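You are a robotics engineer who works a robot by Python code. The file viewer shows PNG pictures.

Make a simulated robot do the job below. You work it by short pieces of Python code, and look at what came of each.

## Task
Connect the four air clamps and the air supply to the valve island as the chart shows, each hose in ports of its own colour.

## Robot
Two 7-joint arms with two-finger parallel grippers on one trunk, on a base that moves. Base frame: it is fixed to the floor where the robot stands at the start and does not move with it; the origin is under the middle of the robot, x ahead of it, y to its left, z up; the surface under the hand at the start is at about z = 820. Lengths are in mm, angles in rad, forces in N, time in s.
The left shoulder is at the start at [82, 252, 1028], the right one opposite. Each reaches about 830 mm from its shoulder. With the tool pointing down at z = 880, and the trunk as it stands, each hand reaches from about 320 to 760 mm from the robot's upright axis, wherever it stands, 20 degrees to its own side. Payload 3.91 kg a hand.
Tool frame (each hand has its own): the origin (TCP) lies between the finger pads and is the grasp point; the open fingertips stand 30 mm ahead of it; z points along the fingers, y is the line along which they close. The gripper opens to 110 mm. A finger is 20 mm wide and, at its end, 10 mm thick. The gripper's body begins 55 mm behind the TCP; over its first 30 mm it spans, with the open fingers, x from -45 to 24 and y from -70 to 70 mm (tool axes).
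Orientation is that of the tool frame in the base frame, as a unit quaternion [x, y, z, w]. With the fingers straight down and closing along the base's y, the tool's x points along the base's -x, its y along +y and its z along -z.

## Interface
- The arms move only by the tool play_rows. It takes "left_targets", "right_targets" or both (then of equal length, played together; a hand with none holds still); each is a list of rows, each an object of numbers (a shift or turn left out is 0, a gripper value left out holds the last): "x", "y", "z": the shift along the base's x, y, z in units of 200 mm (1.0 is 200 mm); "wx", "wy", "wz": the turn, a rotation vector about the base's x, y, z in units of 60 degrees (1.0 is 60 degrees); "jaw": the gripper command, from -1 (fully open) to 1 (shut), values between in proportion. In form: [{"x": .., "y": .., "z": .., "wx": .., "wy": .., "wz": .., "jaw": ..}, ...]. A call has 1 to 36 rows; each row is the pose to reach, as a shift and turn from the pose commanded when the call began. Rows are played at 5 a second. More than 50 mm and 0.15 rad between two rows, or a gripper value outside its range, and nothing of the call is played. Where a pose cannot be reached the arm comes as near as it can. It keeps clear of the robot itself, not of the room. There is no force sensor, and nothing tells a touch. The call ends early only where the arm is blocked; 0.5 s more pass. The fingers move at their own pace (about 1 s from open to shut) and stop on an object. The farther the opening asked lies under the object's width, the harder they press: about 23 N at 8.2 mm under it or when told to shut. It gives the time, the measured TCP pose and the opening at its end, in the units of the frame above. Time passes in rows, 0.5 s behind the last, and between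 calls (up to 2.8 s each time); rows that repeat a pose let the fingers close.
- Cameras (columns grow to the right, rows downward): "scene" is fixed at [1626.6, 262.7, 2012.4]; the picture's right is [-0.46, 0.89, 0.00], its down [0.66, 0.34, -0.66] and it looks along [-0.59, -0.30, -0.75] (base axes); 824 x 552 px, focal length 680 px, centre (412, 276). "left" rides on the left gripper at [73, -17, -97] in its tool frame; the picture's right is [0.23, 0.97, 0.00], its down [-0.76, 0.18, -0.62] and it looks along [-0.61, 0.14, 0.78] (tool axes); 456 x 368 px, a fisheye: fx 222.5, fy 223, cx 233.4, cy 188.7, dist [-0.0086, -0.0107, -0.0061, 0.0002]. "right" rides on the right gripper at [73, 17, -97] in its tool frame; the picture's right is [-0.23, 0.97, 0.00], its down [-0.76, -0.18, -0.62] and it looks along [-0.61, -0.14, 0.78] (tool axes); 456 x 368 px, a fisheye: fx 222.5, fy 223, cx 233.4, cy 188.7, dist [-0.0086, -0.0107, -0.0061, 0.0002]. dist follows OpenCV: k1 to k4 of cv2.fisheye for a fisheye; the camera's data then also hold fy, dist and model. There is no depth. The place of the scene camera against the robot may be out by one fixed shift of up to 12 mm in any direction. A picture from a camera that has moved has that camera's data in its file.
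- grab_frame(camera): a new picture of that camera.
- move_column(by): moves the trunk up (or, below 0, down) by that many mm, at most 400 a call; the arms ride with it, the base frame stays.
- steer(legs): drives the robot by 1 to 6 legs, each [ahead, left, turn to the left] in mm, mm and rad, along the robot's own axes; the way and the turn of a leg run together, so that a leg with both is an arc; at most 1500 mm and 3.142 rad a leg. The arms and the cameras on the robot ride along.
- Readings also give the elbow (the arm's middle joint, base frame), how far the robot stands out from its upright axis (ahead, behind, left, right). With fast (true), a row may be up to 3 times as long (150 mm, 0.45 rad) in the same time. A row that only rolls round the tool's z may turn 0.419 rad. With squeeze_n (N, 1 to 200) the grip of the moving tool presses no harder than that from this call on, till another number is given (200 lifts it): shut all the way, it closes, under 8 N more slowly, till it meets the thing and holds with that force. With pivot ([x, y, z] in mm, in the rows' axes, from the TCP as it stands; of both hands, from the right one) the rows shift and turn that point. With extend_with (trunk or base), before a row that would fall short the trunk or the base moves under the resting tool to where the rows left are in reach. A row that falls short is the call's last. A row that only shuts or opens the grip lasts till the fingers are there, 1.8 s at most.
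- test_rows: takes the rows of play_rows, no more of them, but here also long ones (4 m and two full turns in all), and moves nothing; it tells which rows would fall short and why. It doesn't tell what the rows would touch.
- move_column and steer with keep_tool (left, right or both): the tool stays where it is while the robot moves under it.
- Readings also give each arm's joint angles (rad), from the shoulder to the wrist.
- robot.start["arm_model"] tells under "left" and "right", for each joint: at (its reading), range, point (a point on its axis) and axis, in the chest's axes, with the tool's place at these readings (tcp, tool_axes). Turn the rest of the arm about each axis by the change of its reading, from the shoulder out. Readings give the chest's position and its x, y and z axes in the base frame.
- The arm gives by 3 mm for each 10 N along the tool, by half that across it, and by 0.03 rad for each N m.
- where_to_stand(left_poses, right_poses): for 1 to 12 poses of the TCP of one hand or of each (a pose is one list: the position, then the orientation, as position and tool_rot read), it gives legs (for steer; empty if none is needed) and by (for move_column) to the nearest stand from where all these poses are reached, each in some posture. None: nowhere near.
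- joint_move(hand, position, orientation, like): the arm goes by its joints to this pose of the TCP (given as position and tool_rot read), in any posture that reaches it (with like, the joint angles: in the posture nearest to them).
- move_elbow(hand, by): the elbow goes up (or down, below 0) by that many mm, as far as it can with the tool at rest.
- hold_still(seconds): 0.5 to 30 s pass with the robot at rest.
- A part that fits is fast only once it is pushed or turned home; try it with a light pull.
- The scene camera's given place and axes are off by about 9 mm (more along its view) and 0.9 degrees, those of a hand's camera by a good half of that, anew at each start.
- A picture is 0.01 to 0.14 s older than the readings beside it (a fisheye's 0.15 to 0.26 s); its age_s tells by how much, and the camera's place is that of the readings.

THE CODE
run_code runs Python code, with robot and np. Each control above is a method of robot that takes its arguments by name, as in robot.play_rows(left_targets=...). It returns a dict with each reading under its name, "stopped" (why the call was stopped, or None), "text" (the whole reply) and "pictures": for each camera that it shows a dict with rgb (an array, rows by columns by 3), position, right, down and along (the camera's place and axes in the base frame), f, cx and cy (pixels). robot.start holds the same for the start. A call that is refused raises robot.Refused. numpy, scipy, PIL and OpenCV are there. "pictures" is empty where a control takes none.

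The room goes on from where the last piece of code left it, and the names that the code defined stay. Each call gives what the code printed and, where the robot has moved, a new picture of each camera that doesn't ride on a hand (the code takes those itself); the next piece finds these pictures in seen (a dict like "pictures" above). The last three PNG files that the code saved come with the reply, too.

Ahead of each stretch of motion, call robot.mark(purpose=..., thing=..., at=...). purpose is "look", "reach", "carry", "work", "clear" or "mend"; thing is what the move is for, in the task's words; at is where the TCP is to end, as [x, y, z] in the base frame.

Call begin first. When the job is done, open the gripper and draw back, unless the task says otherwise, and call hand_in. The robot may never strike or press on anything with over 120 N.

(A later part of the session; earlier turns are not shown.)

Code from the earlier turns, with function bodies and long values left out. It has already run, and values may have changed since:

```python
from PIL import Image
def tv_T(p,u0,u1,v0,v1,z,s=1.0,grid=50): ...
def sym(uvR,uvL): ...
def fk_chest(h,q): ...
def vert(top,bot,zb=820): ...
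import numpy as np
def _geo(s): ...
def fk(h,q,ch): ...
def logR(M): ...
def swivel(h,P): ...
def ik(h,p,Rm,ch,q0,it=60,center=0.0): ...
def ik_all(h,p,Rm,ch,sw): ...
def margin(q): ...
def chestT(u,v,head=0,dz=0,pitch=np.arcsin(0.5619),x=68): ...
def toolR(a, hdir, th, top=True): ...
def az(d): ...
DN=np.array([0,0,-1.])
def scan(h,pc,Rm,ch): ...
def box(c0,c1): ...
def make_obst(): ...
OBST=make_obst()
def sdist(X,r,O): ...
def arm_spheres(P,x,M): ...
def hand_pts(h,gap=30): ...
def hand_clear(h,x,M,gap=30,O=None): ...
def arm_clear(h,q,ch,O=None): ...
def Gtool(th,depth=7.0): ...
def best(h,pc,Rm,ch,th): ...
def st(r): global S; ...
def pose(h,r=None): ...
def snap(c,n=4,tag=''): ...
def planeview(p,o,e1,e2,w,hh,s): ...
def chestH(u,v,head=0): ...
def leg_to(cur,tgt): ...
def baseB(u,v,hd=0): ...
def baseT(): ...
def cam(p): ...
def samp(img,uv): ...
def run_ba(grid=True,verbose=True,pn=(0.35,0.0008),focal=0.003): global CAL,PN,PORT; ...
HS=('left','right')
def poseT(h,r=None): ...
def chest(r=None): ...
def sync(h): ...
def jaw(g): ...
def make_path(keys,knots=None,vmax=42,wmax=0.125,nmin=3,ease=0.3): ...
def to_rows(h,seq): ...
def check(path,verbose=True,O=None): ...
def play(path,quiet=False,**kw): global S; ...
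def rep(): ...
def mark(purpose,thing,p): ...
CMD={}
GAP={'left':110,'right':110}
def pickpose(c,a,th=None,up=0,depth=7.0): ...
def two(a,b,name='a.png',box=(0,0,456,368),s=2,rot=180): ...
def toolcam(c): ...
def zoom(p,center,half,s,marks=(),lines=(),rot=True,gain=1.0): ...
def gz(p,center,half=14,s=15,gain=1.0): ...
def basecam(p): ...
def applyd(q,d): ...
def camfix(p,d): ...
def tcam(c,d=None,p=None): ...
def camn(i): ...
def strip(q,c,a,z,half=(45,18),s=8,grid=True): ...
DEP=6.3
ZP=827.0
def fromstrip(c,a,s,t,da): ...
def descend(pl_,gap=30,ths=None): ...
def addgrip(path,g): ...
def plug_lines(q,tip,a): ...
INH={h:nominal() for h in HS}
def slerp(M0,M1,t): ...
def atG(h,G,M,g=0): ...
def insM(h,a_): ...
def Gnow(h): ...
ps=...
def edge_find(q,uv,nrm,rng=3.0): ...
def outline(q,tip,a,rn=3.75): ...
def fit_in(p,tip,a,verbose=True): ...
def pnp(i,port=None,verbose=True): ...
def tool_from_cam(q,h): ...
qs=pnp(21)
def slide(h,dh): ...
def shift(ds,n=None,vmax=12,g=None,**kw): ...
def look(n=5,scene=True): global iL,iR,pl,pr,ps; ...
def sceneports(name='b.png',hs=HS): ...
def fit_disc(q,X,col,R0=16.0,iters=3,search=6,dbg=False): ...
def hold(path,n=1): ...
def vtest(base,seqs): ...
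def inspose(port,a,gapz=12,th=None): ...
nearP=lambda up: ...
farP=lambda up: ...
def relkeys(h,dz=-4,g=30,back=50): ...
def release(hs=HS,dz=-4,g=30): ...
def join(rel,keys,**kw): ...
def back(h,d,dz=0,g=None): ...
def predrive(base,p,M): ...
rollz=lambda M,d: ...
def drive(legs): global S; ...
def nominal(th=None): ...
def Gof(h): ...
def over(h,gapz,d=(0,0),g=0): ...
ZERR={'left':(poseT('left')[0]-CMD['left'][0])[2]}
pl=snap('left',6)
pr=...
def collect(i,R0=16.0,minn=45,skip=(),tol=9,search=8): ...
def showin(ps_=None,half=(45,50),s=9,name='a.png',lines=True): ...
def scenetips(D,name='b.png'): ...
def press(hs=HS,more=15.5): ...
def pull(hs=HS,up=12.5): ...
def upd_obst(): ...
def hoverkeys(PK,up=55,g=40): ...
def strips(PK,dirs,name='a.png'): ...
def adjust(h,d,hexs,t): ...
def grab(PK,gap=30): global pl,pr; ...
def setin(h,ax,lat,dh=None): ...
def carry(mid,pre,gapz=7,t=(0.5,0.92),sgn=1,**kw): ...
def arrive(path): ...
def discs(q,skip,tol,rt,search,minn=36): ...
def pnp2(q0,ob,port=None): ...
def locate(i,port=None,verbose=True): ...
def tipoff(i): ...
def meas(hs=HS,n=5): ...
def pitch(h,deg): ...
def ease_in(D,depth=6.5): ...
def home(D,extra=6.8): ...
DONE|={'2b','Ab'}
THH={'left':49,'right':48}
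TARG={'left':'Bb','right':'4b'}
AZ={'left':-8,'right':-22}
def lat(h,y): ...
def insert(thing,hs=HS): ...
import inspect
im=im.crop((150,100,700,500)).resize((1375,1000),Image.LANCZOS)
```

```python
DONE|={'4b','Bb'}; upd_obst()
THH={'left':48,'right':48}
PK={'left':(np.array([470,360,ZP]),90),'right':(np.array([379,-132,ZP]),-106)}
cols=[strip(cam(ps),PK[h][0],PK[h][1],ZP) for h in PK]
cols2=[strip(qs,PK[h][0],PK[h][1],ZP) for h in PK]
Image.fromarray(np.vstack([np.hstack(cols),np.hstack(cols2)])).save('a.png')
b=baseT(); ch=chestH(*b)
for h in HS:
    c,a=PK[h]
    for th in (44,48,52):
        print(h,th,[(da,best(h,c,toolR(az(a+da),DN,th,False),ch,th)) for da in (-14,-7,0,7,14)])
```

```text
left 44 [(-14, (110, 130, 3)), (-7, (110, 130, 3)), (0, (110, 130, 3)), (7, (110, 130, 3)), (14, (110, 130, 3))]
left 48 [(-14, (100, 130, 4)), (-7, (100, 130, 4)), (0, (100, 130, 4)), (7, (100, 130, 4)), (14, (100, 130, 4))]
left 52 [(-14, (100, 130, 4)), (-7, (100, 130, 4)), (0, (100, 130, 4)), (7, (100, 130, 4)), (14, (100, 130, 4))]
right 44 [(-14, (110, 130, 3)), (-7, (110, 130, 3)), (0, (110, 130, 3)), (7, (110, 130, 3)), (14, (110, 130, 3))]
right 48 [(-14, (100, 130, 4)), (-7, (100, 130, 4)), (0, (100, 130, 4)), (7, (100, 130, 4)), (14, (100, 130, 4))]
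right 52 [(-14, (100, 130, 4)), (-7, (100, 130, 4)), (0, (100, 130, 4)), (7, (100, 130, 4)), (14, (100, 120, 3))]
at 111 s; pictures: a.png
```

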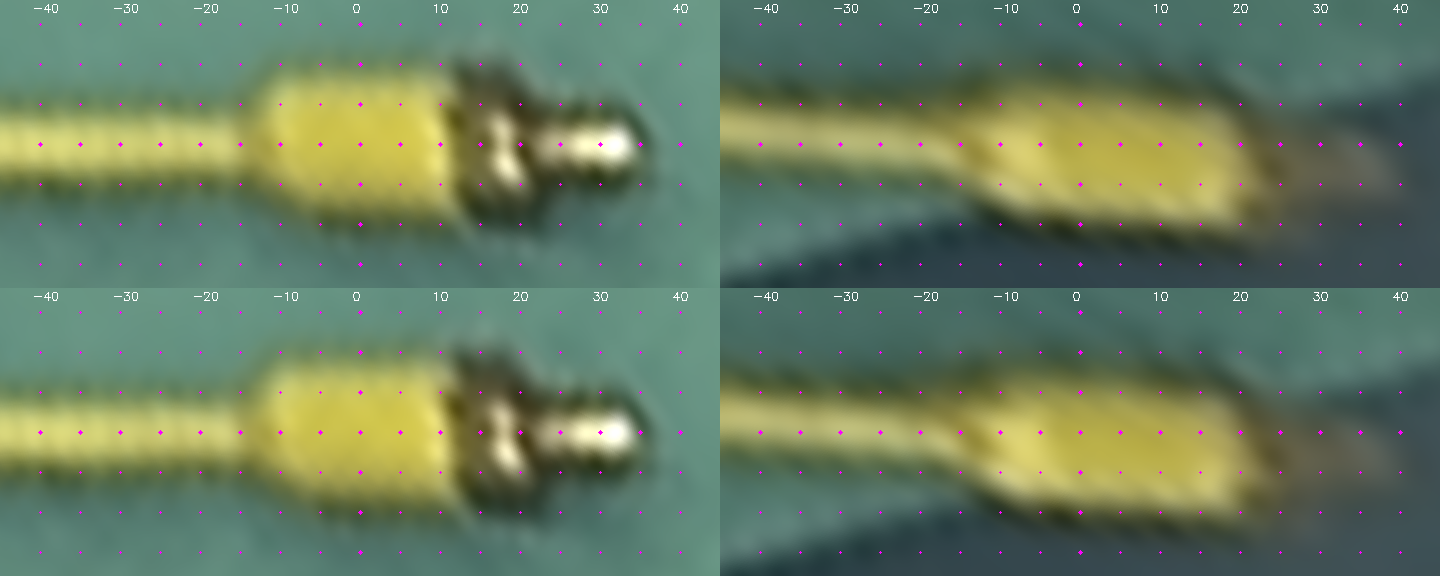

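```python
adjust('right',-106,18.5,-1.5); PK['right']=(PK['right'][0],-108); adjust('left',90,12,0.2)
print(PK)
hv=hoverkeys(PK)
keys={}
for h in HS:
    b_=back(h,55,-4,34)
    p2,M2,g=hv[h][0]
    pm=0.55*b_[0]+0.45*p2+np.array([-15,0,25.]); 
    keys[h]=[b_,(pm,slerp(b_[1],M2,0.42),40),hv[h][0]]
path=hold(join(release(),keys,vmax=38,wmax=0.14,ease=0.2)); rp=check(path)
print(len(path['left']))
for h in HS: print(h,[tuple(np.round(p[0]).astype(int)) for p in path[h]])
```

```text
{'left': (array([469.8, 359. , 827. ]), 90), 'right': (array([ 376.042102  , -136.87348329,  827.        ]), -108)}
left rows 29 arm (111, 'plugBb', 10, 1) hand (4, 'plugBb', 83, 0) margin 0.29 err 0.000 [ 2.    0.34 -2.18  1.77  1.47 -1.72 -0.09] sw 117
right rows 29 arm (40, 'chart', 6, 0) hand (5, 'plug4b', 69, 0) margin 0.11 err 0.000 [ 1.85  0.56 -2.    1.97  1.45 -1.89  0.15] sw 104
arm-arm 130
every row is in reach
29
left [(np.int64(699), np.int64(185), np.int64(909)), (np.int64(699), np.int64(185), np.int64(909)), (np.int64(694), np.int64(186), np.int64(915)), (np.int64(683), np.int64(187), np.int64(925)), (np.int64(669), np.int64(189), np.int64(939)), (np.int64(654), np.int64(192), np.int64(945)), (np.int64(639), np.int64(197), np.int64(947)), (np.int64(625), np.int64(204), np.int64(948)), (np.int64(613), np.int64(212), np.int64(949)), (np.int64(601), np.int64(221), np.int64(950)), (np.int64(590), np.int64(231), np.int64(951)), (np.int64(580), np.int64(240), np.int64(951)), (np.int64(571), np.int64(249), np.int64(952)), (np.int64(561), np.int64(258), np.int64(952)), (np.int64(552), np.int64(266), np.int64(952)), (np.int64(543), np.int64(273), np.int64(951)), (np.int64(534), np.int64(281), np.int64(949)), (np.int64(526), np.int64(288), np.int64(946)), (np.int64(518), np.int64(296), np.int64(943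)), (np.int64(510), np.int64(303), np.int64(939)), (np.int64(502), np.int64(310), np.int64(935)), (np.int64(495), np.int64(317), np.int64(930)), (np.int64(488), np.int64(324), np.int64(924)), (np.int64(482), np.int64(331), np.int64(918)), (np.int64(477), np.int64(337), np.int64(913)), (np.int64(473), np.int64(341), np.int64(909)), (np.int64(471), np.int64(344), np.int64(906)), (np.int64(470), np.int64(346), np.int64(905)), (np.int64(470), np.int64(346), np.int64(905))]
right [(np.int64(700), np.int64(-118), np.int64(910)), (np.int64(700), np.int64(-118), np.int64(910)), (np.int64(695), np.int64(-116), np.int64(915)), (np.int64(686), np.int64(-111), np.int64(926)), (np.int64(674), np.int64(-105), np.int64(940)), (np.int64(658), np.int64(-103), np.int64(946)), (np.int64(640), np.int64(-103), np.int64(948)), (np.int64(622), np.int64(-104), np.int64(949)), (np.int64(604), np.int64(-105), np.int64(950)), (np.int64(587), np.int64(-107), np.int64(951)), (np.int64(571), np.int64(-108), np.int64(952)), (np.int64(555), np.int64(-109), np.int64(952)), (np.int64(539), np.int64(-111), np.int64(952)), (np.int64(525), np.int64(-112), np.int64(952)), (np.int64(511), np.int64(-113), np.int64(952)), (np.int64(497), np.int64(-114), np.int64(951)), (np.int64(484), np.int64(-115), np.int64(949)), (np.int64(471), np.int64(-116), np.int64(947)), (np.int64(458), np.int64(-117), np.int64(944)), (np.int64(446), np.int64(-118), np.int64(940)), (np.int64(434), np.int64(-119), np.int64(935)), (np.int64(422), np.int64(-120), np.int64(930)), (np.int64(411), np.int64(-121), np.int64(925)), (np.int64(401), np.int64(-122), np.int64(919)), (np.int64(393), np.int64(-123), np.int64(913)), (np.int64(387), np.int64(-124), np.int64(909)), (np.int64(382), np.int64(-124), np.int64(906)), (np.int64(380), np.int64(-124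), np.int64(905)), (np.int64(380), np.int64(-124), np.int64(905))]
at 111 s; pictures: scene
```

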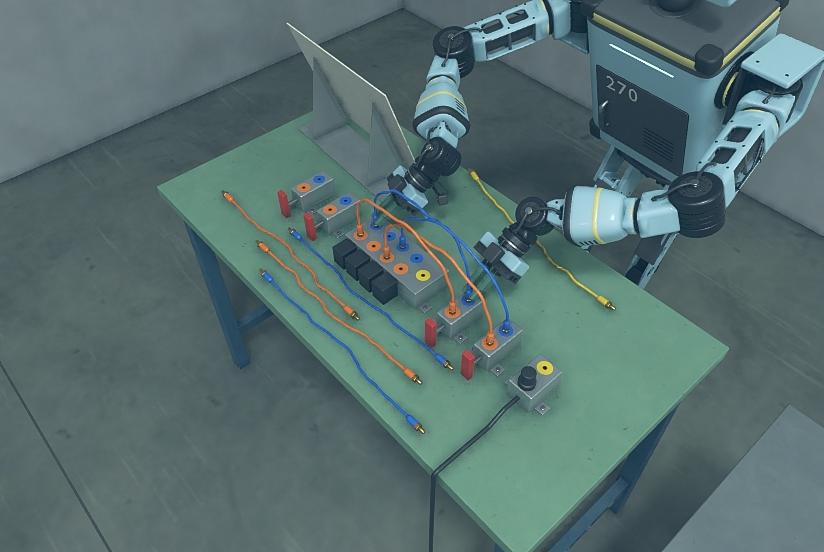

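```python
Oc={k:v for k,v in OBST.items() if 'chart' in k or 'sup' in k[:4] and k!='supply'}
print(list(OBST))
print([int(hand_clear('right',p,M,g,O={k:v for k,v in OBST.items() if k.startswith('chart')})[0]) for p,M,g in path['right']])
```

```text
['chart', 'sup1', 'sup2', 'island', 'sol', 'clA', 'redA', 'clB', 'redB', 'clC', 'redC', 'clD', 'redD', 'supply', 'knob', 'table', 'plug4o', 'plug2o', 'plugBo', 'plugAo', 'plug2b', 'plugAb', 'plugBb', 'plug4b']
[80, 80, 78, 77, 78, 74, 67, 61, 59, 58, 59, 61, 64, 67, 72, 76, 79, 84, 89, 94, 99, 105, 109, 113, 117, 119, 121, 122, 122]
at 111 s; pictures: none, as the robot has not moved
```

```python
k=7
mark('clear','blue hose, valve 4 to clamp B',path['right'][k-1][0])
play({h:path[h][:k] for h in HS},quiet=True)
mark('reach','yellow hose',path['right'][-1][0])
play({h:path[h][k:] for h in HS})
look(5); strips(PK,{'left':90,'right':-108}); two(pl,pr,'b.png')
```

```text
["left joints allow a turn about the tool's z of: [5.061, -2.793]", "right joints allow a turn about the tool's z of: [2.793, -5.061]"]
["left joints allow a turn about the tool's z of: [2.793, -3.142]", "right joints allow a turn about the tool's z of: [2.793, -3.142]"]
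left p [470.3 347.  902.7] err [ 0.5  1.3 -2. ] [ 1. -1.  0.] gap 39.1 q [ 2.03  0.32 -2.24  1.76  1.5  -1.66 -0.1 ] sw 121 clr 147 table
right p [ 379.2 -124.6  904. ] err [-1.  -0.4 -0.7] [-7. -2. -3.] gap 39.4 q [ 1.93  0.51 -2.12  1.96  1.5  -1.79  0.16] sw 111 clr 141 chart
t 118.4 chest [  51.8  145.9 1210.4]
at 118 s; pictures: scene, a.png, b.png
```

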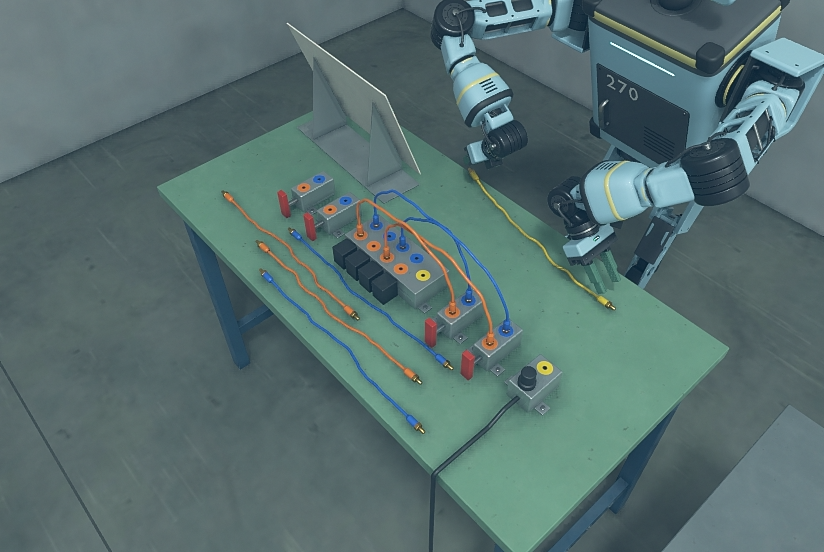

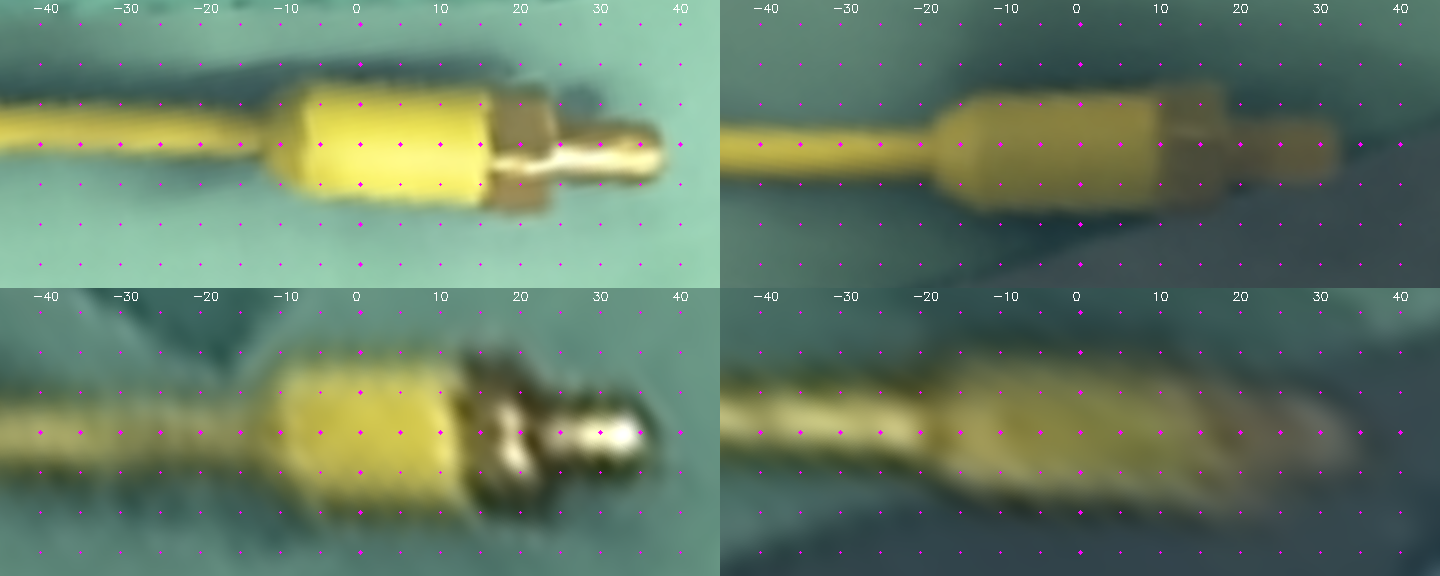

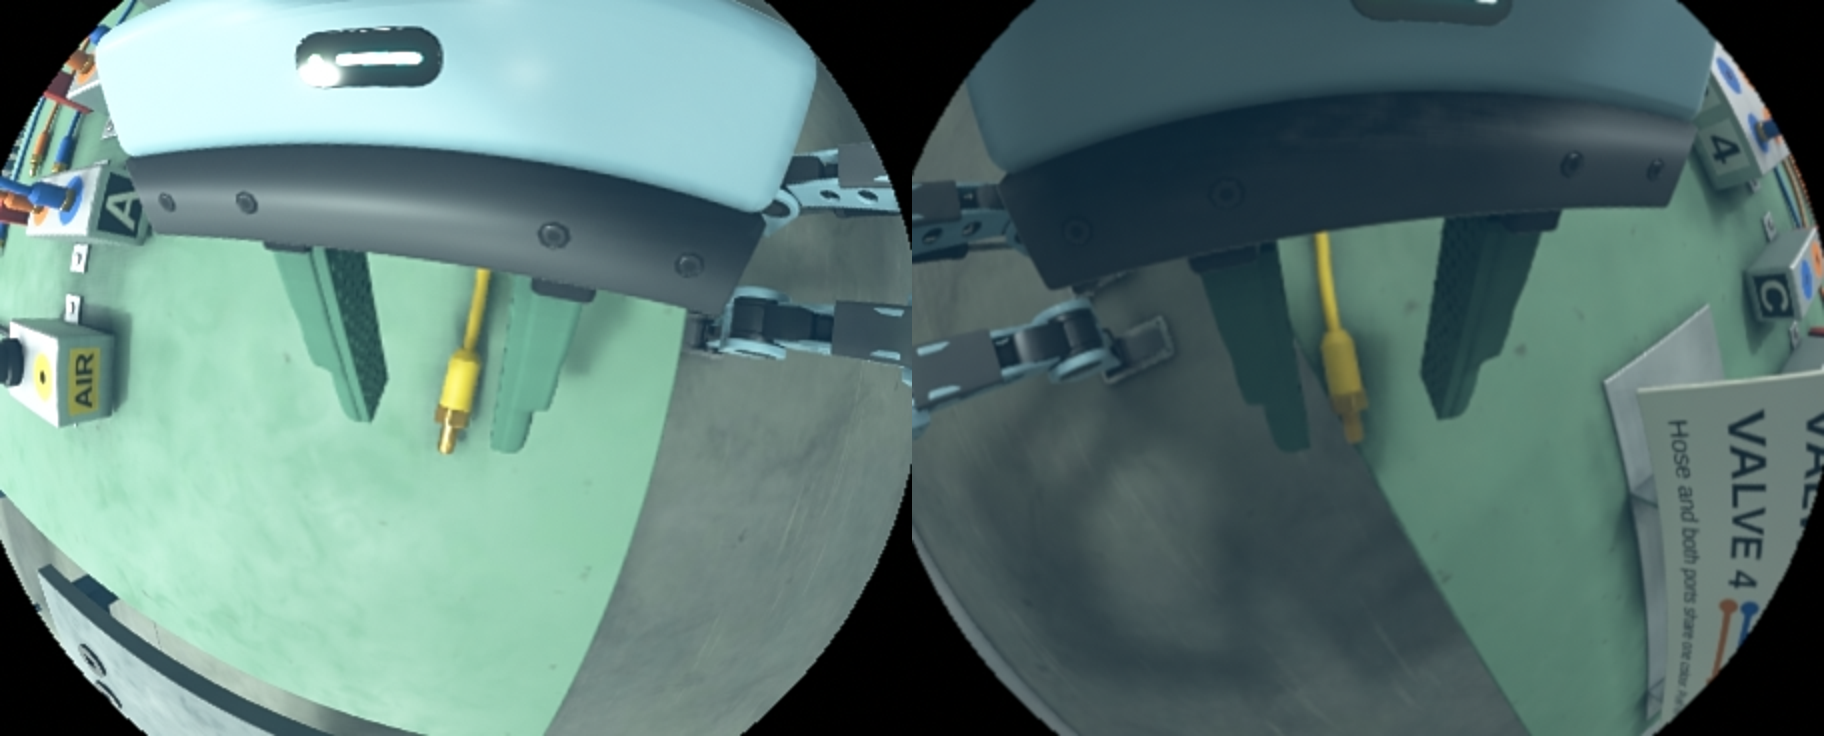

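```python
adjust('left',90,16.2,-0.5); adjust('right',-108,9.7,-0.8); PK['left']=(PK['left'][0],88.5)
mark('reach','yellow hose',pickpose(*PK['right'],THH['right'],depth=DEP)[0])
grab(PK,32); two(pl,pr,'b.png')
```

```text
left rows 4 arm (93, 'table', 10, 3) hand (15, 'table', 69, 3) margin 0.29 err 0.000 [ 1.91  0.28 -2.27  1.68  1.41 -1.61 -0.1 ] sw 121
right rows 4 arm (93, 'table', 10, 3) hand (15, 'table', 69, 3) margin 0.23 err 0.000 [ 1.83  0.46 -2.16  1.85  1.42 -1.72  0.16] sw 112
arm-arm 131
every row is in reach
["left joints allow a turn about the tool's z of: [2.793, -3.142]", "right joints allow a turn about the tool's z of: [2.793, -3.142]"]
left p [469.3 350.5 849.4] err [-0.6  1.6 -0.3] [-2. -1. -3.] gap 15.6 q [ 1.91  0.3  -2.26  1.69  1.39 -1.62 -0.1 ] sw 120 clr 95 table
right p [ 379.6 -121.2  849.7] err [-0.8 -0.4  0. ] [-9. -0. -3.] gap 13.2 q [ 1.82  0.46 -2.16  1.85  1.42 -1.73  0.17] sw 111 clr 93 table
t 120.0 chest [  52.5  145.6 1210.9]
nominal [20.72  0.   49.18]
left tip [18.73 -0.28 47.39] dia 6.36 hex [-0.01  0.83] sd 0.12 0.09 0.18
nominal [20.72  0.   49.18]
right tip [20.39 -0.07 48.89] dia 7.63 hex [0.54 0.07] sd 0.04 0.05 0.04
at 120 s; pictures: scene, a.png, b.png
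```

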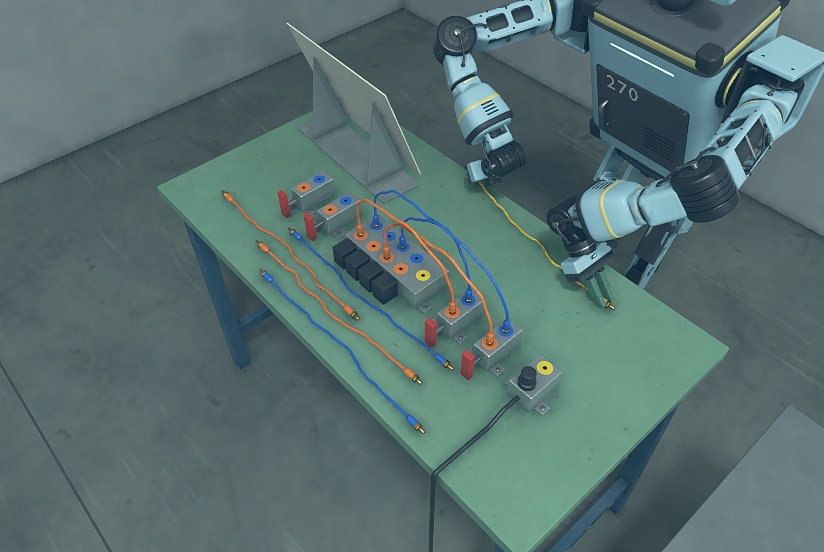

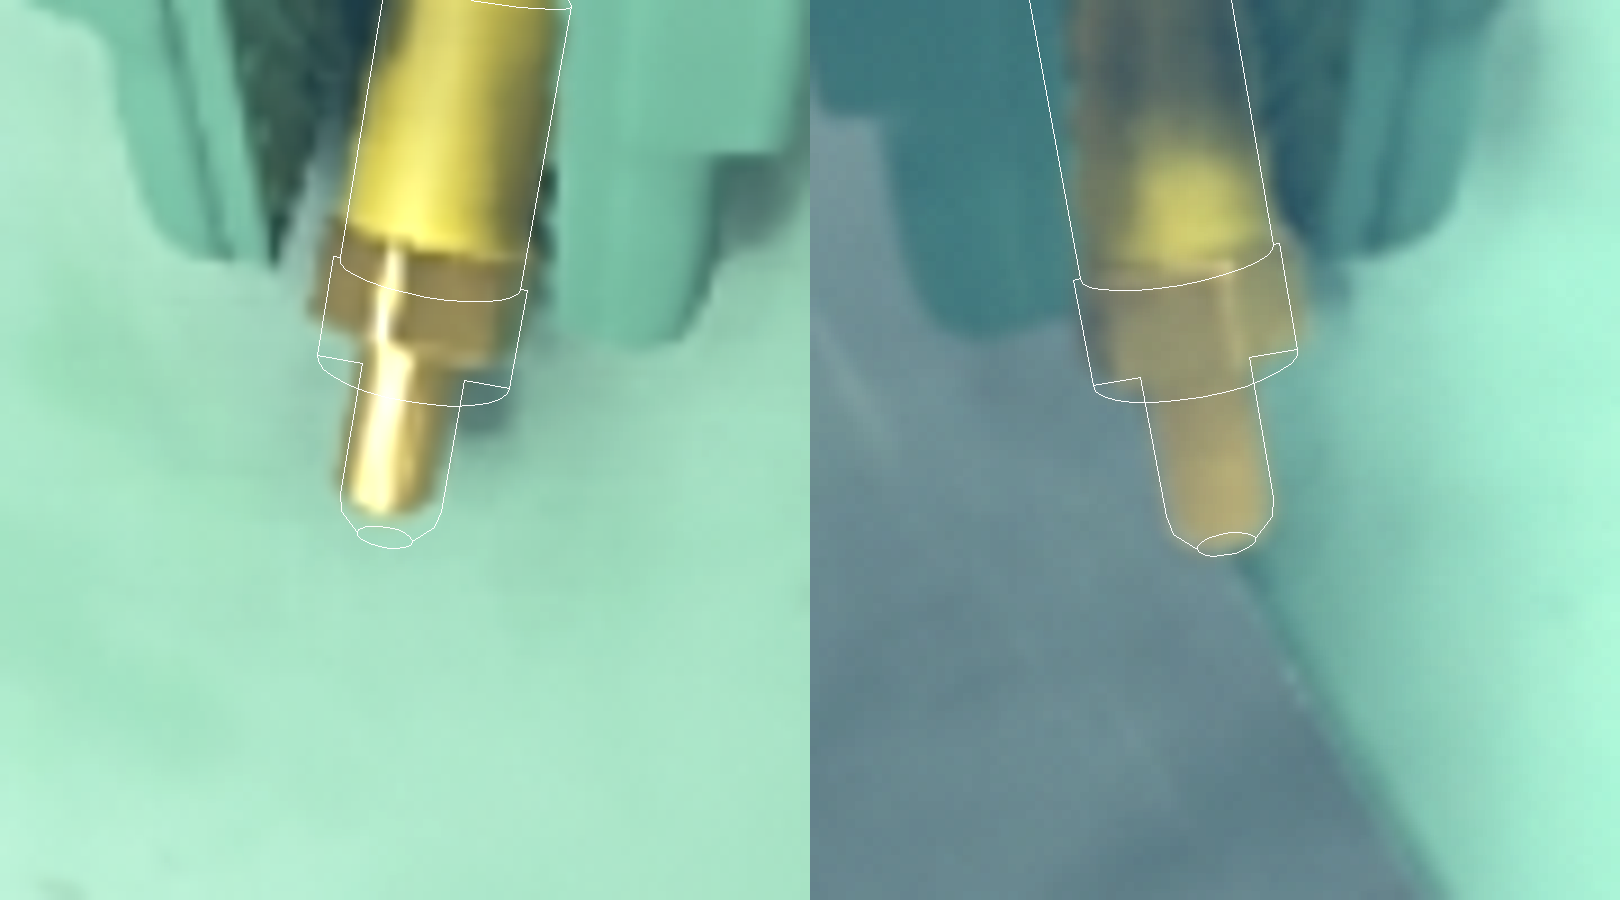

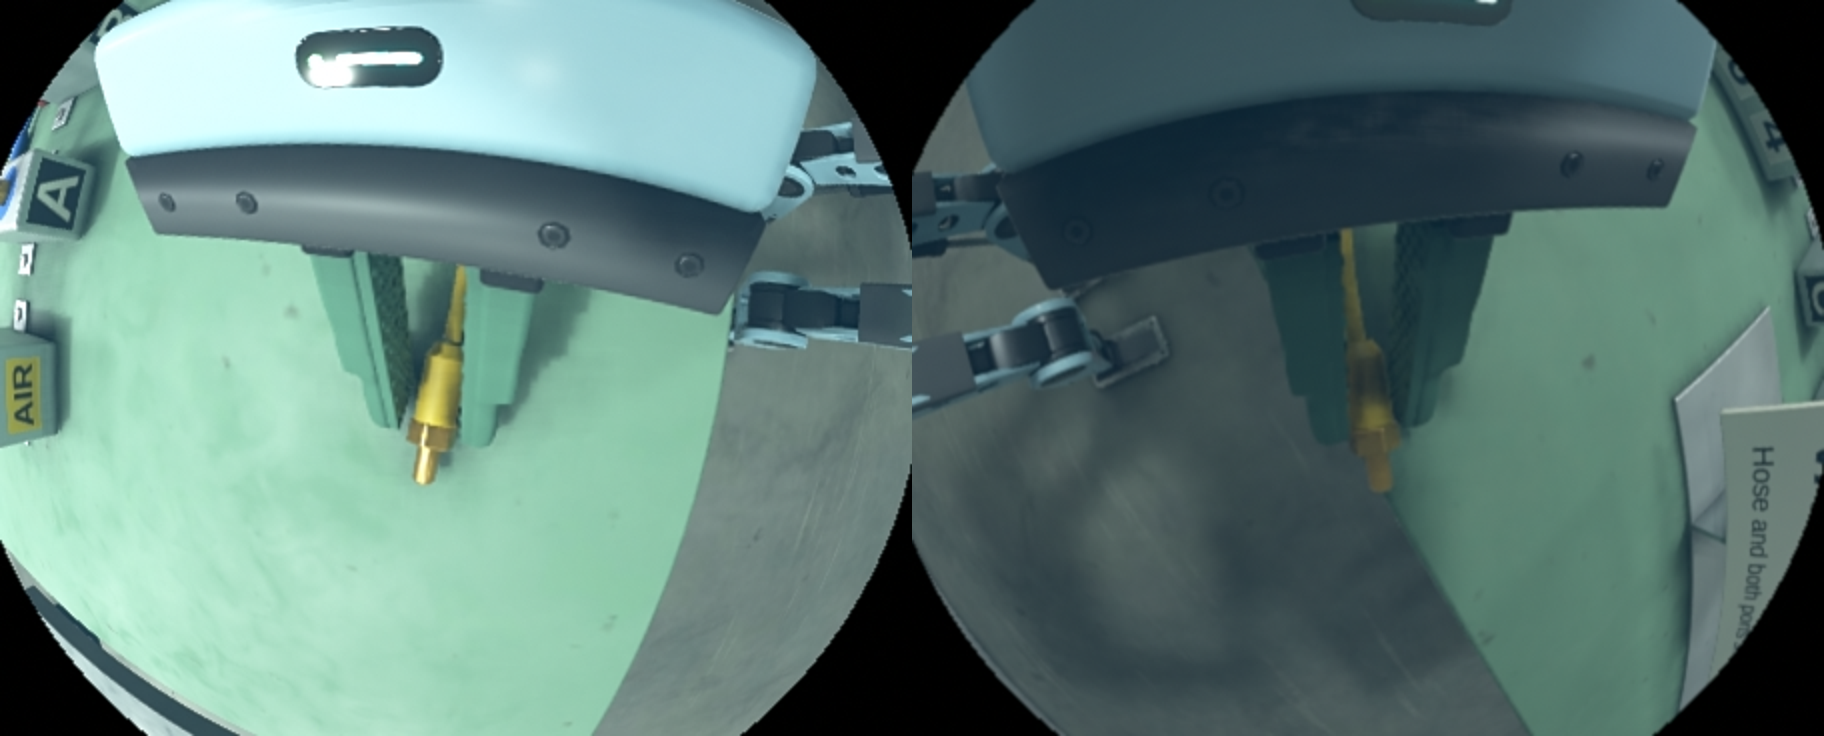

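```python
h='left'; p,M=CMD[h]; d=-3.4*az(88.5)
mark('mend','yellow hose',p+d)
play({h:[(p,M,23),(p+d,M,23),(p+d,M,0)]}); look(5)
ZERR[h]=(poseT(h)[0]-CMD[h][0])[2]
showin(); fit_in(pl,*INH['left']); print(ZERR)
```

```text
["left joints allow a turn about the tool's z of: [2.793, -3.142]"]
left p [469.7 346.7 849.2] err [-0.2  1.2 -0.5] [-0. -2. -3.] gap 13.2 q [ 1.91  0.29 -2.25  1.69  1.4  -1.62 -0.1 ] sw 120 clr 95 table
right p [ 379.6 -121.2  849.8] err [-0.8 -0.4  0.1] [-9. -0. -3.] gap 13.1 q [ 1.82  0.46 -2.16  1.85  1.42 -1.73  0.17] sw 111 clr 94 table
t 121.3 chest [  52.5  145.5 1210.9]
left tip [20.68 -0.54 49.15] dia 6.37 hex [-0.3   0.88] sd 0.13 0.17 0.12
{'left': np.float64(-0.4856508279103764), 'right': np.float64(0.014349172089623607)}
at 121 s; pictures: scene, a.png
```

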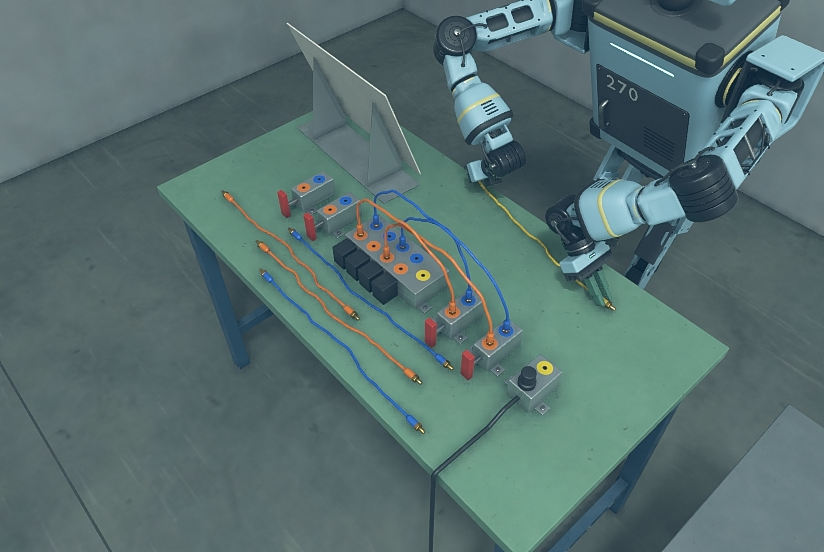

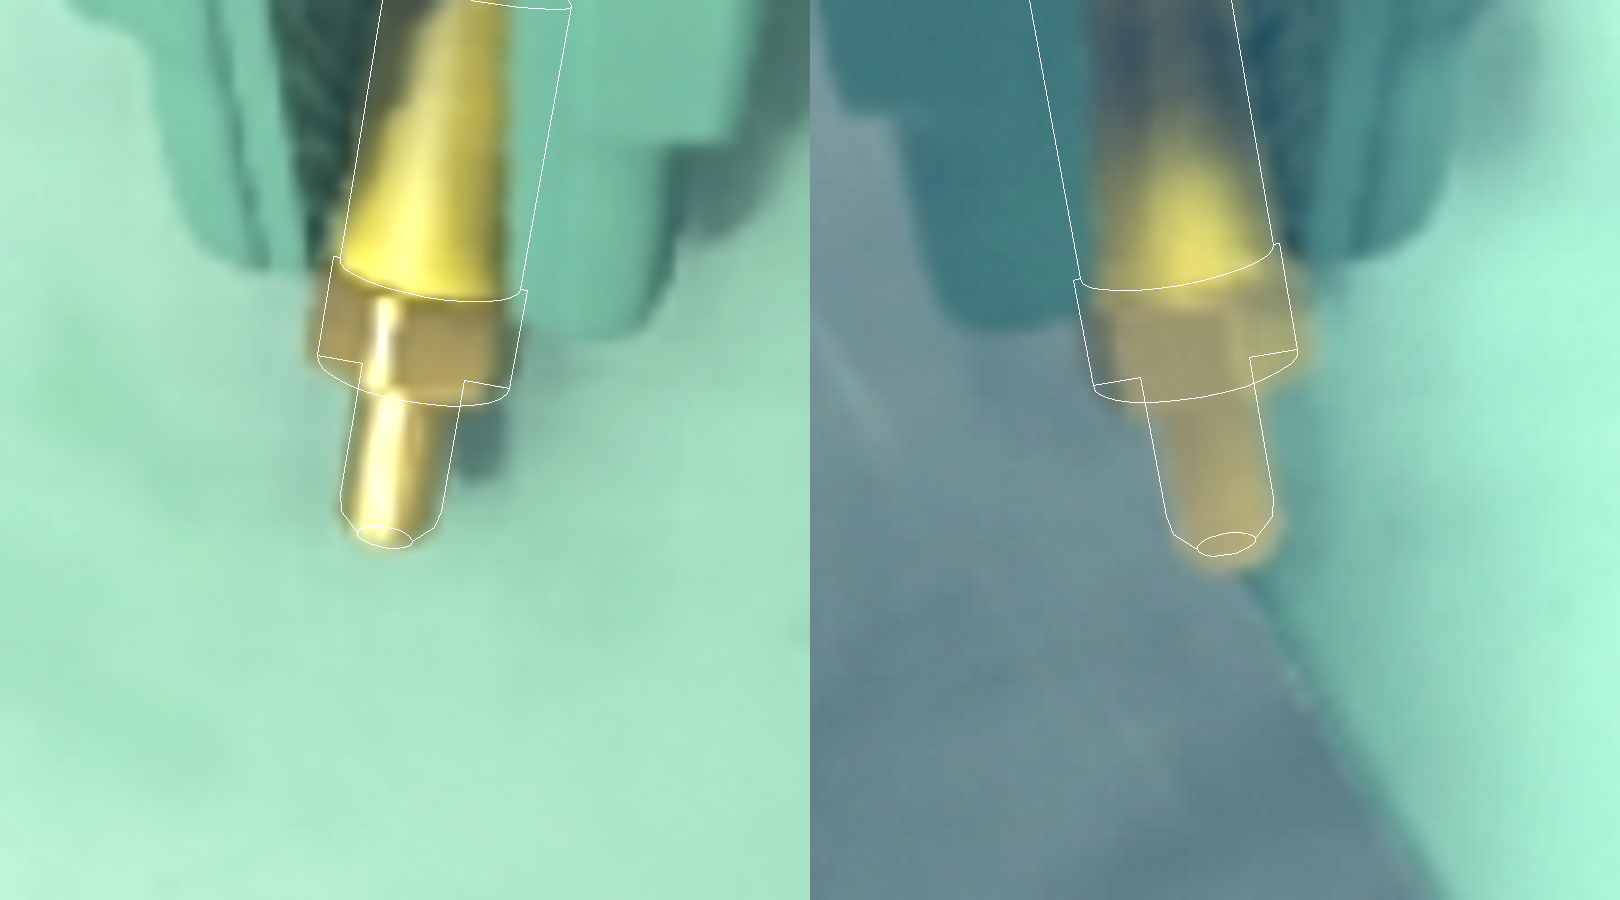

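```python
look(5); tl=fit_in(pl,*nominal(48)); tr=fit_in(pr,*nominal(48))
for h,t in (('left',tl),('right',tr)):
    t0,a=nominal(48); setin(h,(t-t0)@a,np.clip(t[1],-0.3,0.3))
showin()
TARG={'left':'Sy','right':'Iy'}; AZ={'left':0,'right':-5}
path,rp=carry({'left':(570,385,945),'right':(530,-40,945)},{'left':(680,408,950),'right':(680,55,945)},gapz=8)
```

```text
left tip [20.7  -0.55 49.16] dia 6.42 hex [-0.29  0.87] sd 0.1 0.17 0.13
right tip [21.6  -0.31 49.98] dia 7.63 hex [0.42 0.06] sd 0.07 0.08 0.08
left rows 26 arm (102, 'table', 10, 0) hand (23, 'table', 69, 0) margin 0.32 err 0.000 [ 1.73  0.78 -1.76  1.51  0.62 -0.8   1.27] sw 99
right rows 26 arm (102, 'table', 10, 0) hand (23, 'table', 69, 0) margin 0.23 err 0.000 [ 1.72  0.15 -1.74  1.12  0.63 -1.    1.4 ] sw 95
arm-arm 119
every row is in reach
[500, 496, 491, 485, 479, 472, 465, 458, 451, 444, 437, 430, 422, 414, 404, 395, 385, 376, 368, 360, 353, 347, 344, 344, 344, 344]
at 121 s; pictures: scene, a.png
```

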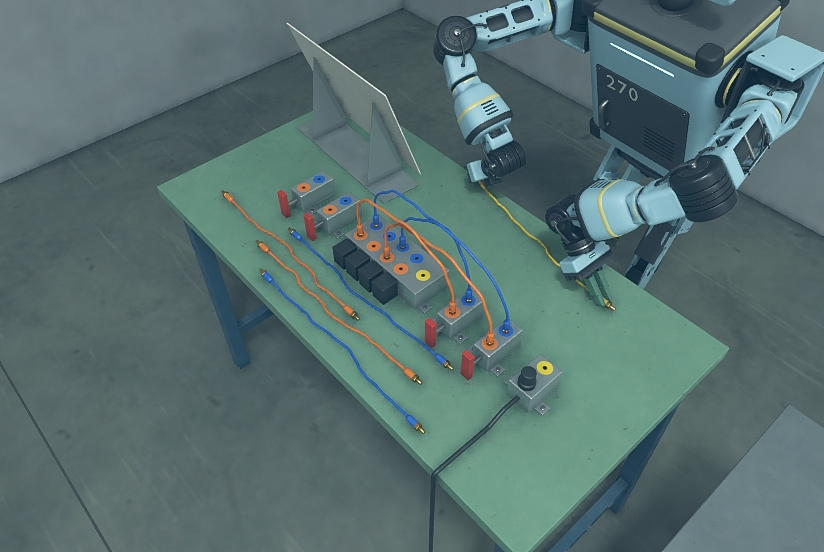

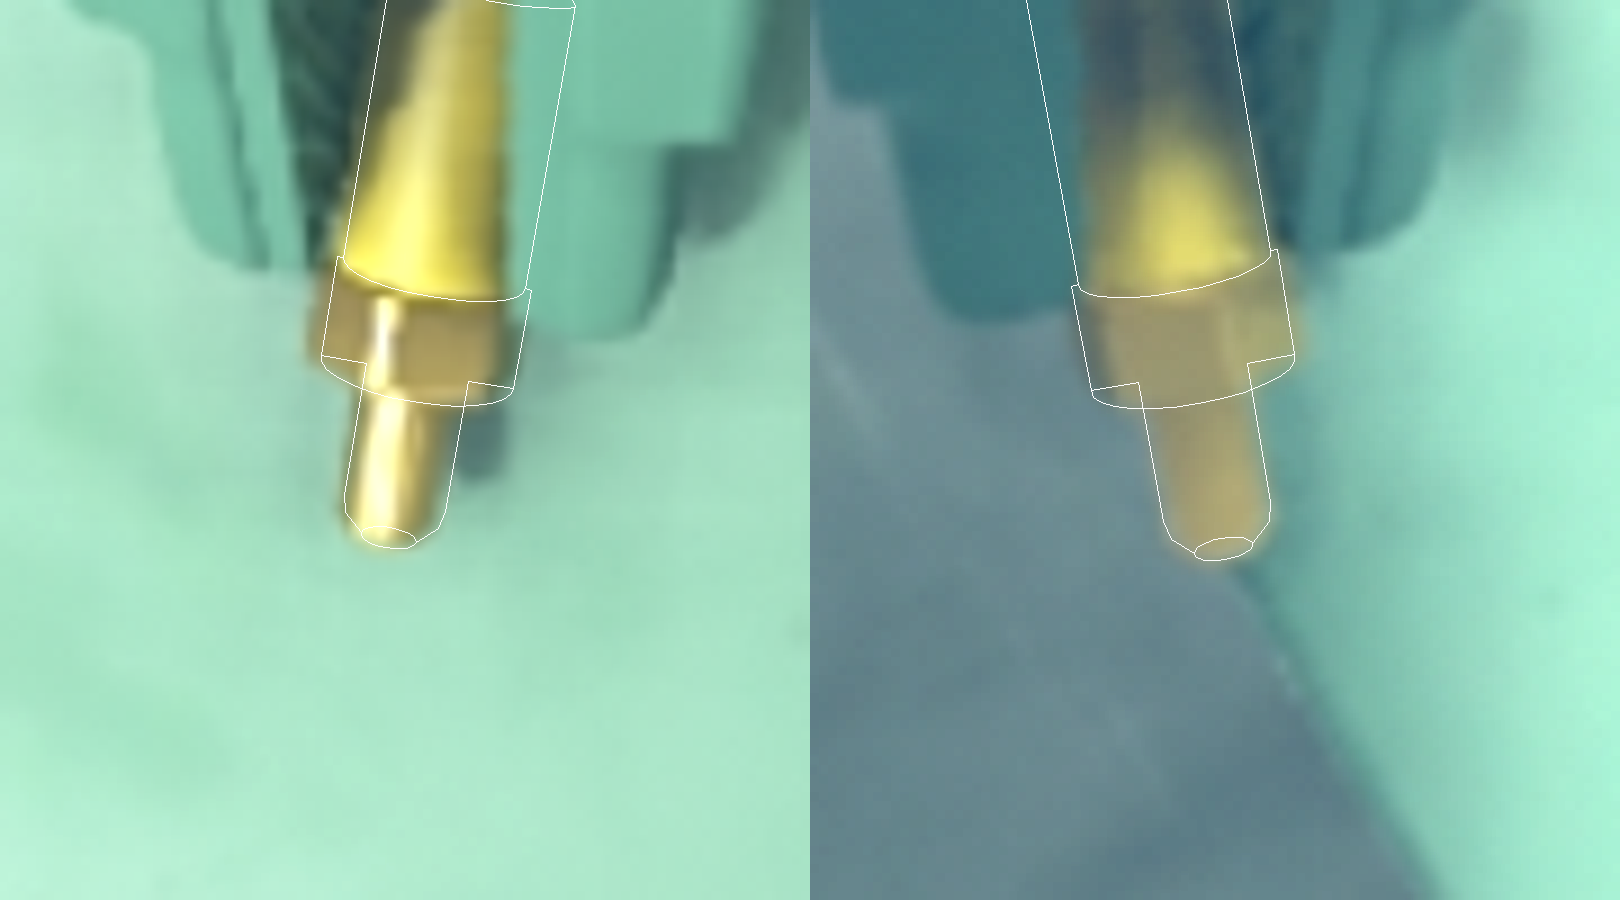

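```python
lat('left',0.1)
path,rp=carry({'left':(570,385,945),'right':(530,-40,945)},{'left':(680,408,950),'right':(680,55,945)},gapz=8,verbose=False)
mark('carry','yellow hose',path['right'][-1][0])
D=arrive(path)
```

```text
[500, 496, 491, 485, 479, 472, 465, 458, 451, 444, 437, 430, 422, 414, 404, 395, 385, 376, 368, 360, 353, 347, 344, 344, 344, 344]
["left joints allow a turn about the tool's z of: [4.887, -3.316]", "right joints allow a turn about the tool's z of: [2.443, -4.712]"]
left p [709.4 409.8 928.9] err [-1.1  1.1 -0.9] [ 4.  1. -2.] gap 12.9 q [ 1.77  0.78 -1.83  1.51  0.63 -0.78  1.31] sw 102 clr 144 supply
right p [726.   66.8 930.1] err [ 2.5  0.  -1. ] [ 1. -1. -2.] gap 13.1 q [ 1.73  0.14 -1.78  1.11  0.65 -0.98  1.42] sw 96 clr 128 island
t 126.7 chest [  53.2  146.3 1212. ]
 pnp ['Sy'] [0.69 1.18 0.36] [-1.8  1.   0.4] res 0.00
left Sy tip-port [-0.41  2.28  8.77] axis [ 0.001  0.005 -1.   ] tcp-cmd [-0.43  2.06  0.76]
 pnp ['3b', '1b', '1o', 'Iy'] [ 0.51  2.9  -0.83] [-1.6  0.4  0.9] res 0.03
right Iy tip-port [ 1.53 -0.   10.16] axis [ 0.003  0.002 -1.   ] tcp-cmd [ 1.37 -0.1   2.09]
model [20.82  0.1  48.82]
left tip [21.62  0.21 49.53] dia 8.03 hex [0.64 0.59] sd 0.25 0.46 0.09
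model [21.6  -0.3  49.99]
right tip [21.43 -0.46 49.84] dia 7.66 hex [0.55 0.52] sd 0.13 0.07 0.03
at 127 s; pictures: scene, a.png, b.png, c.png
```

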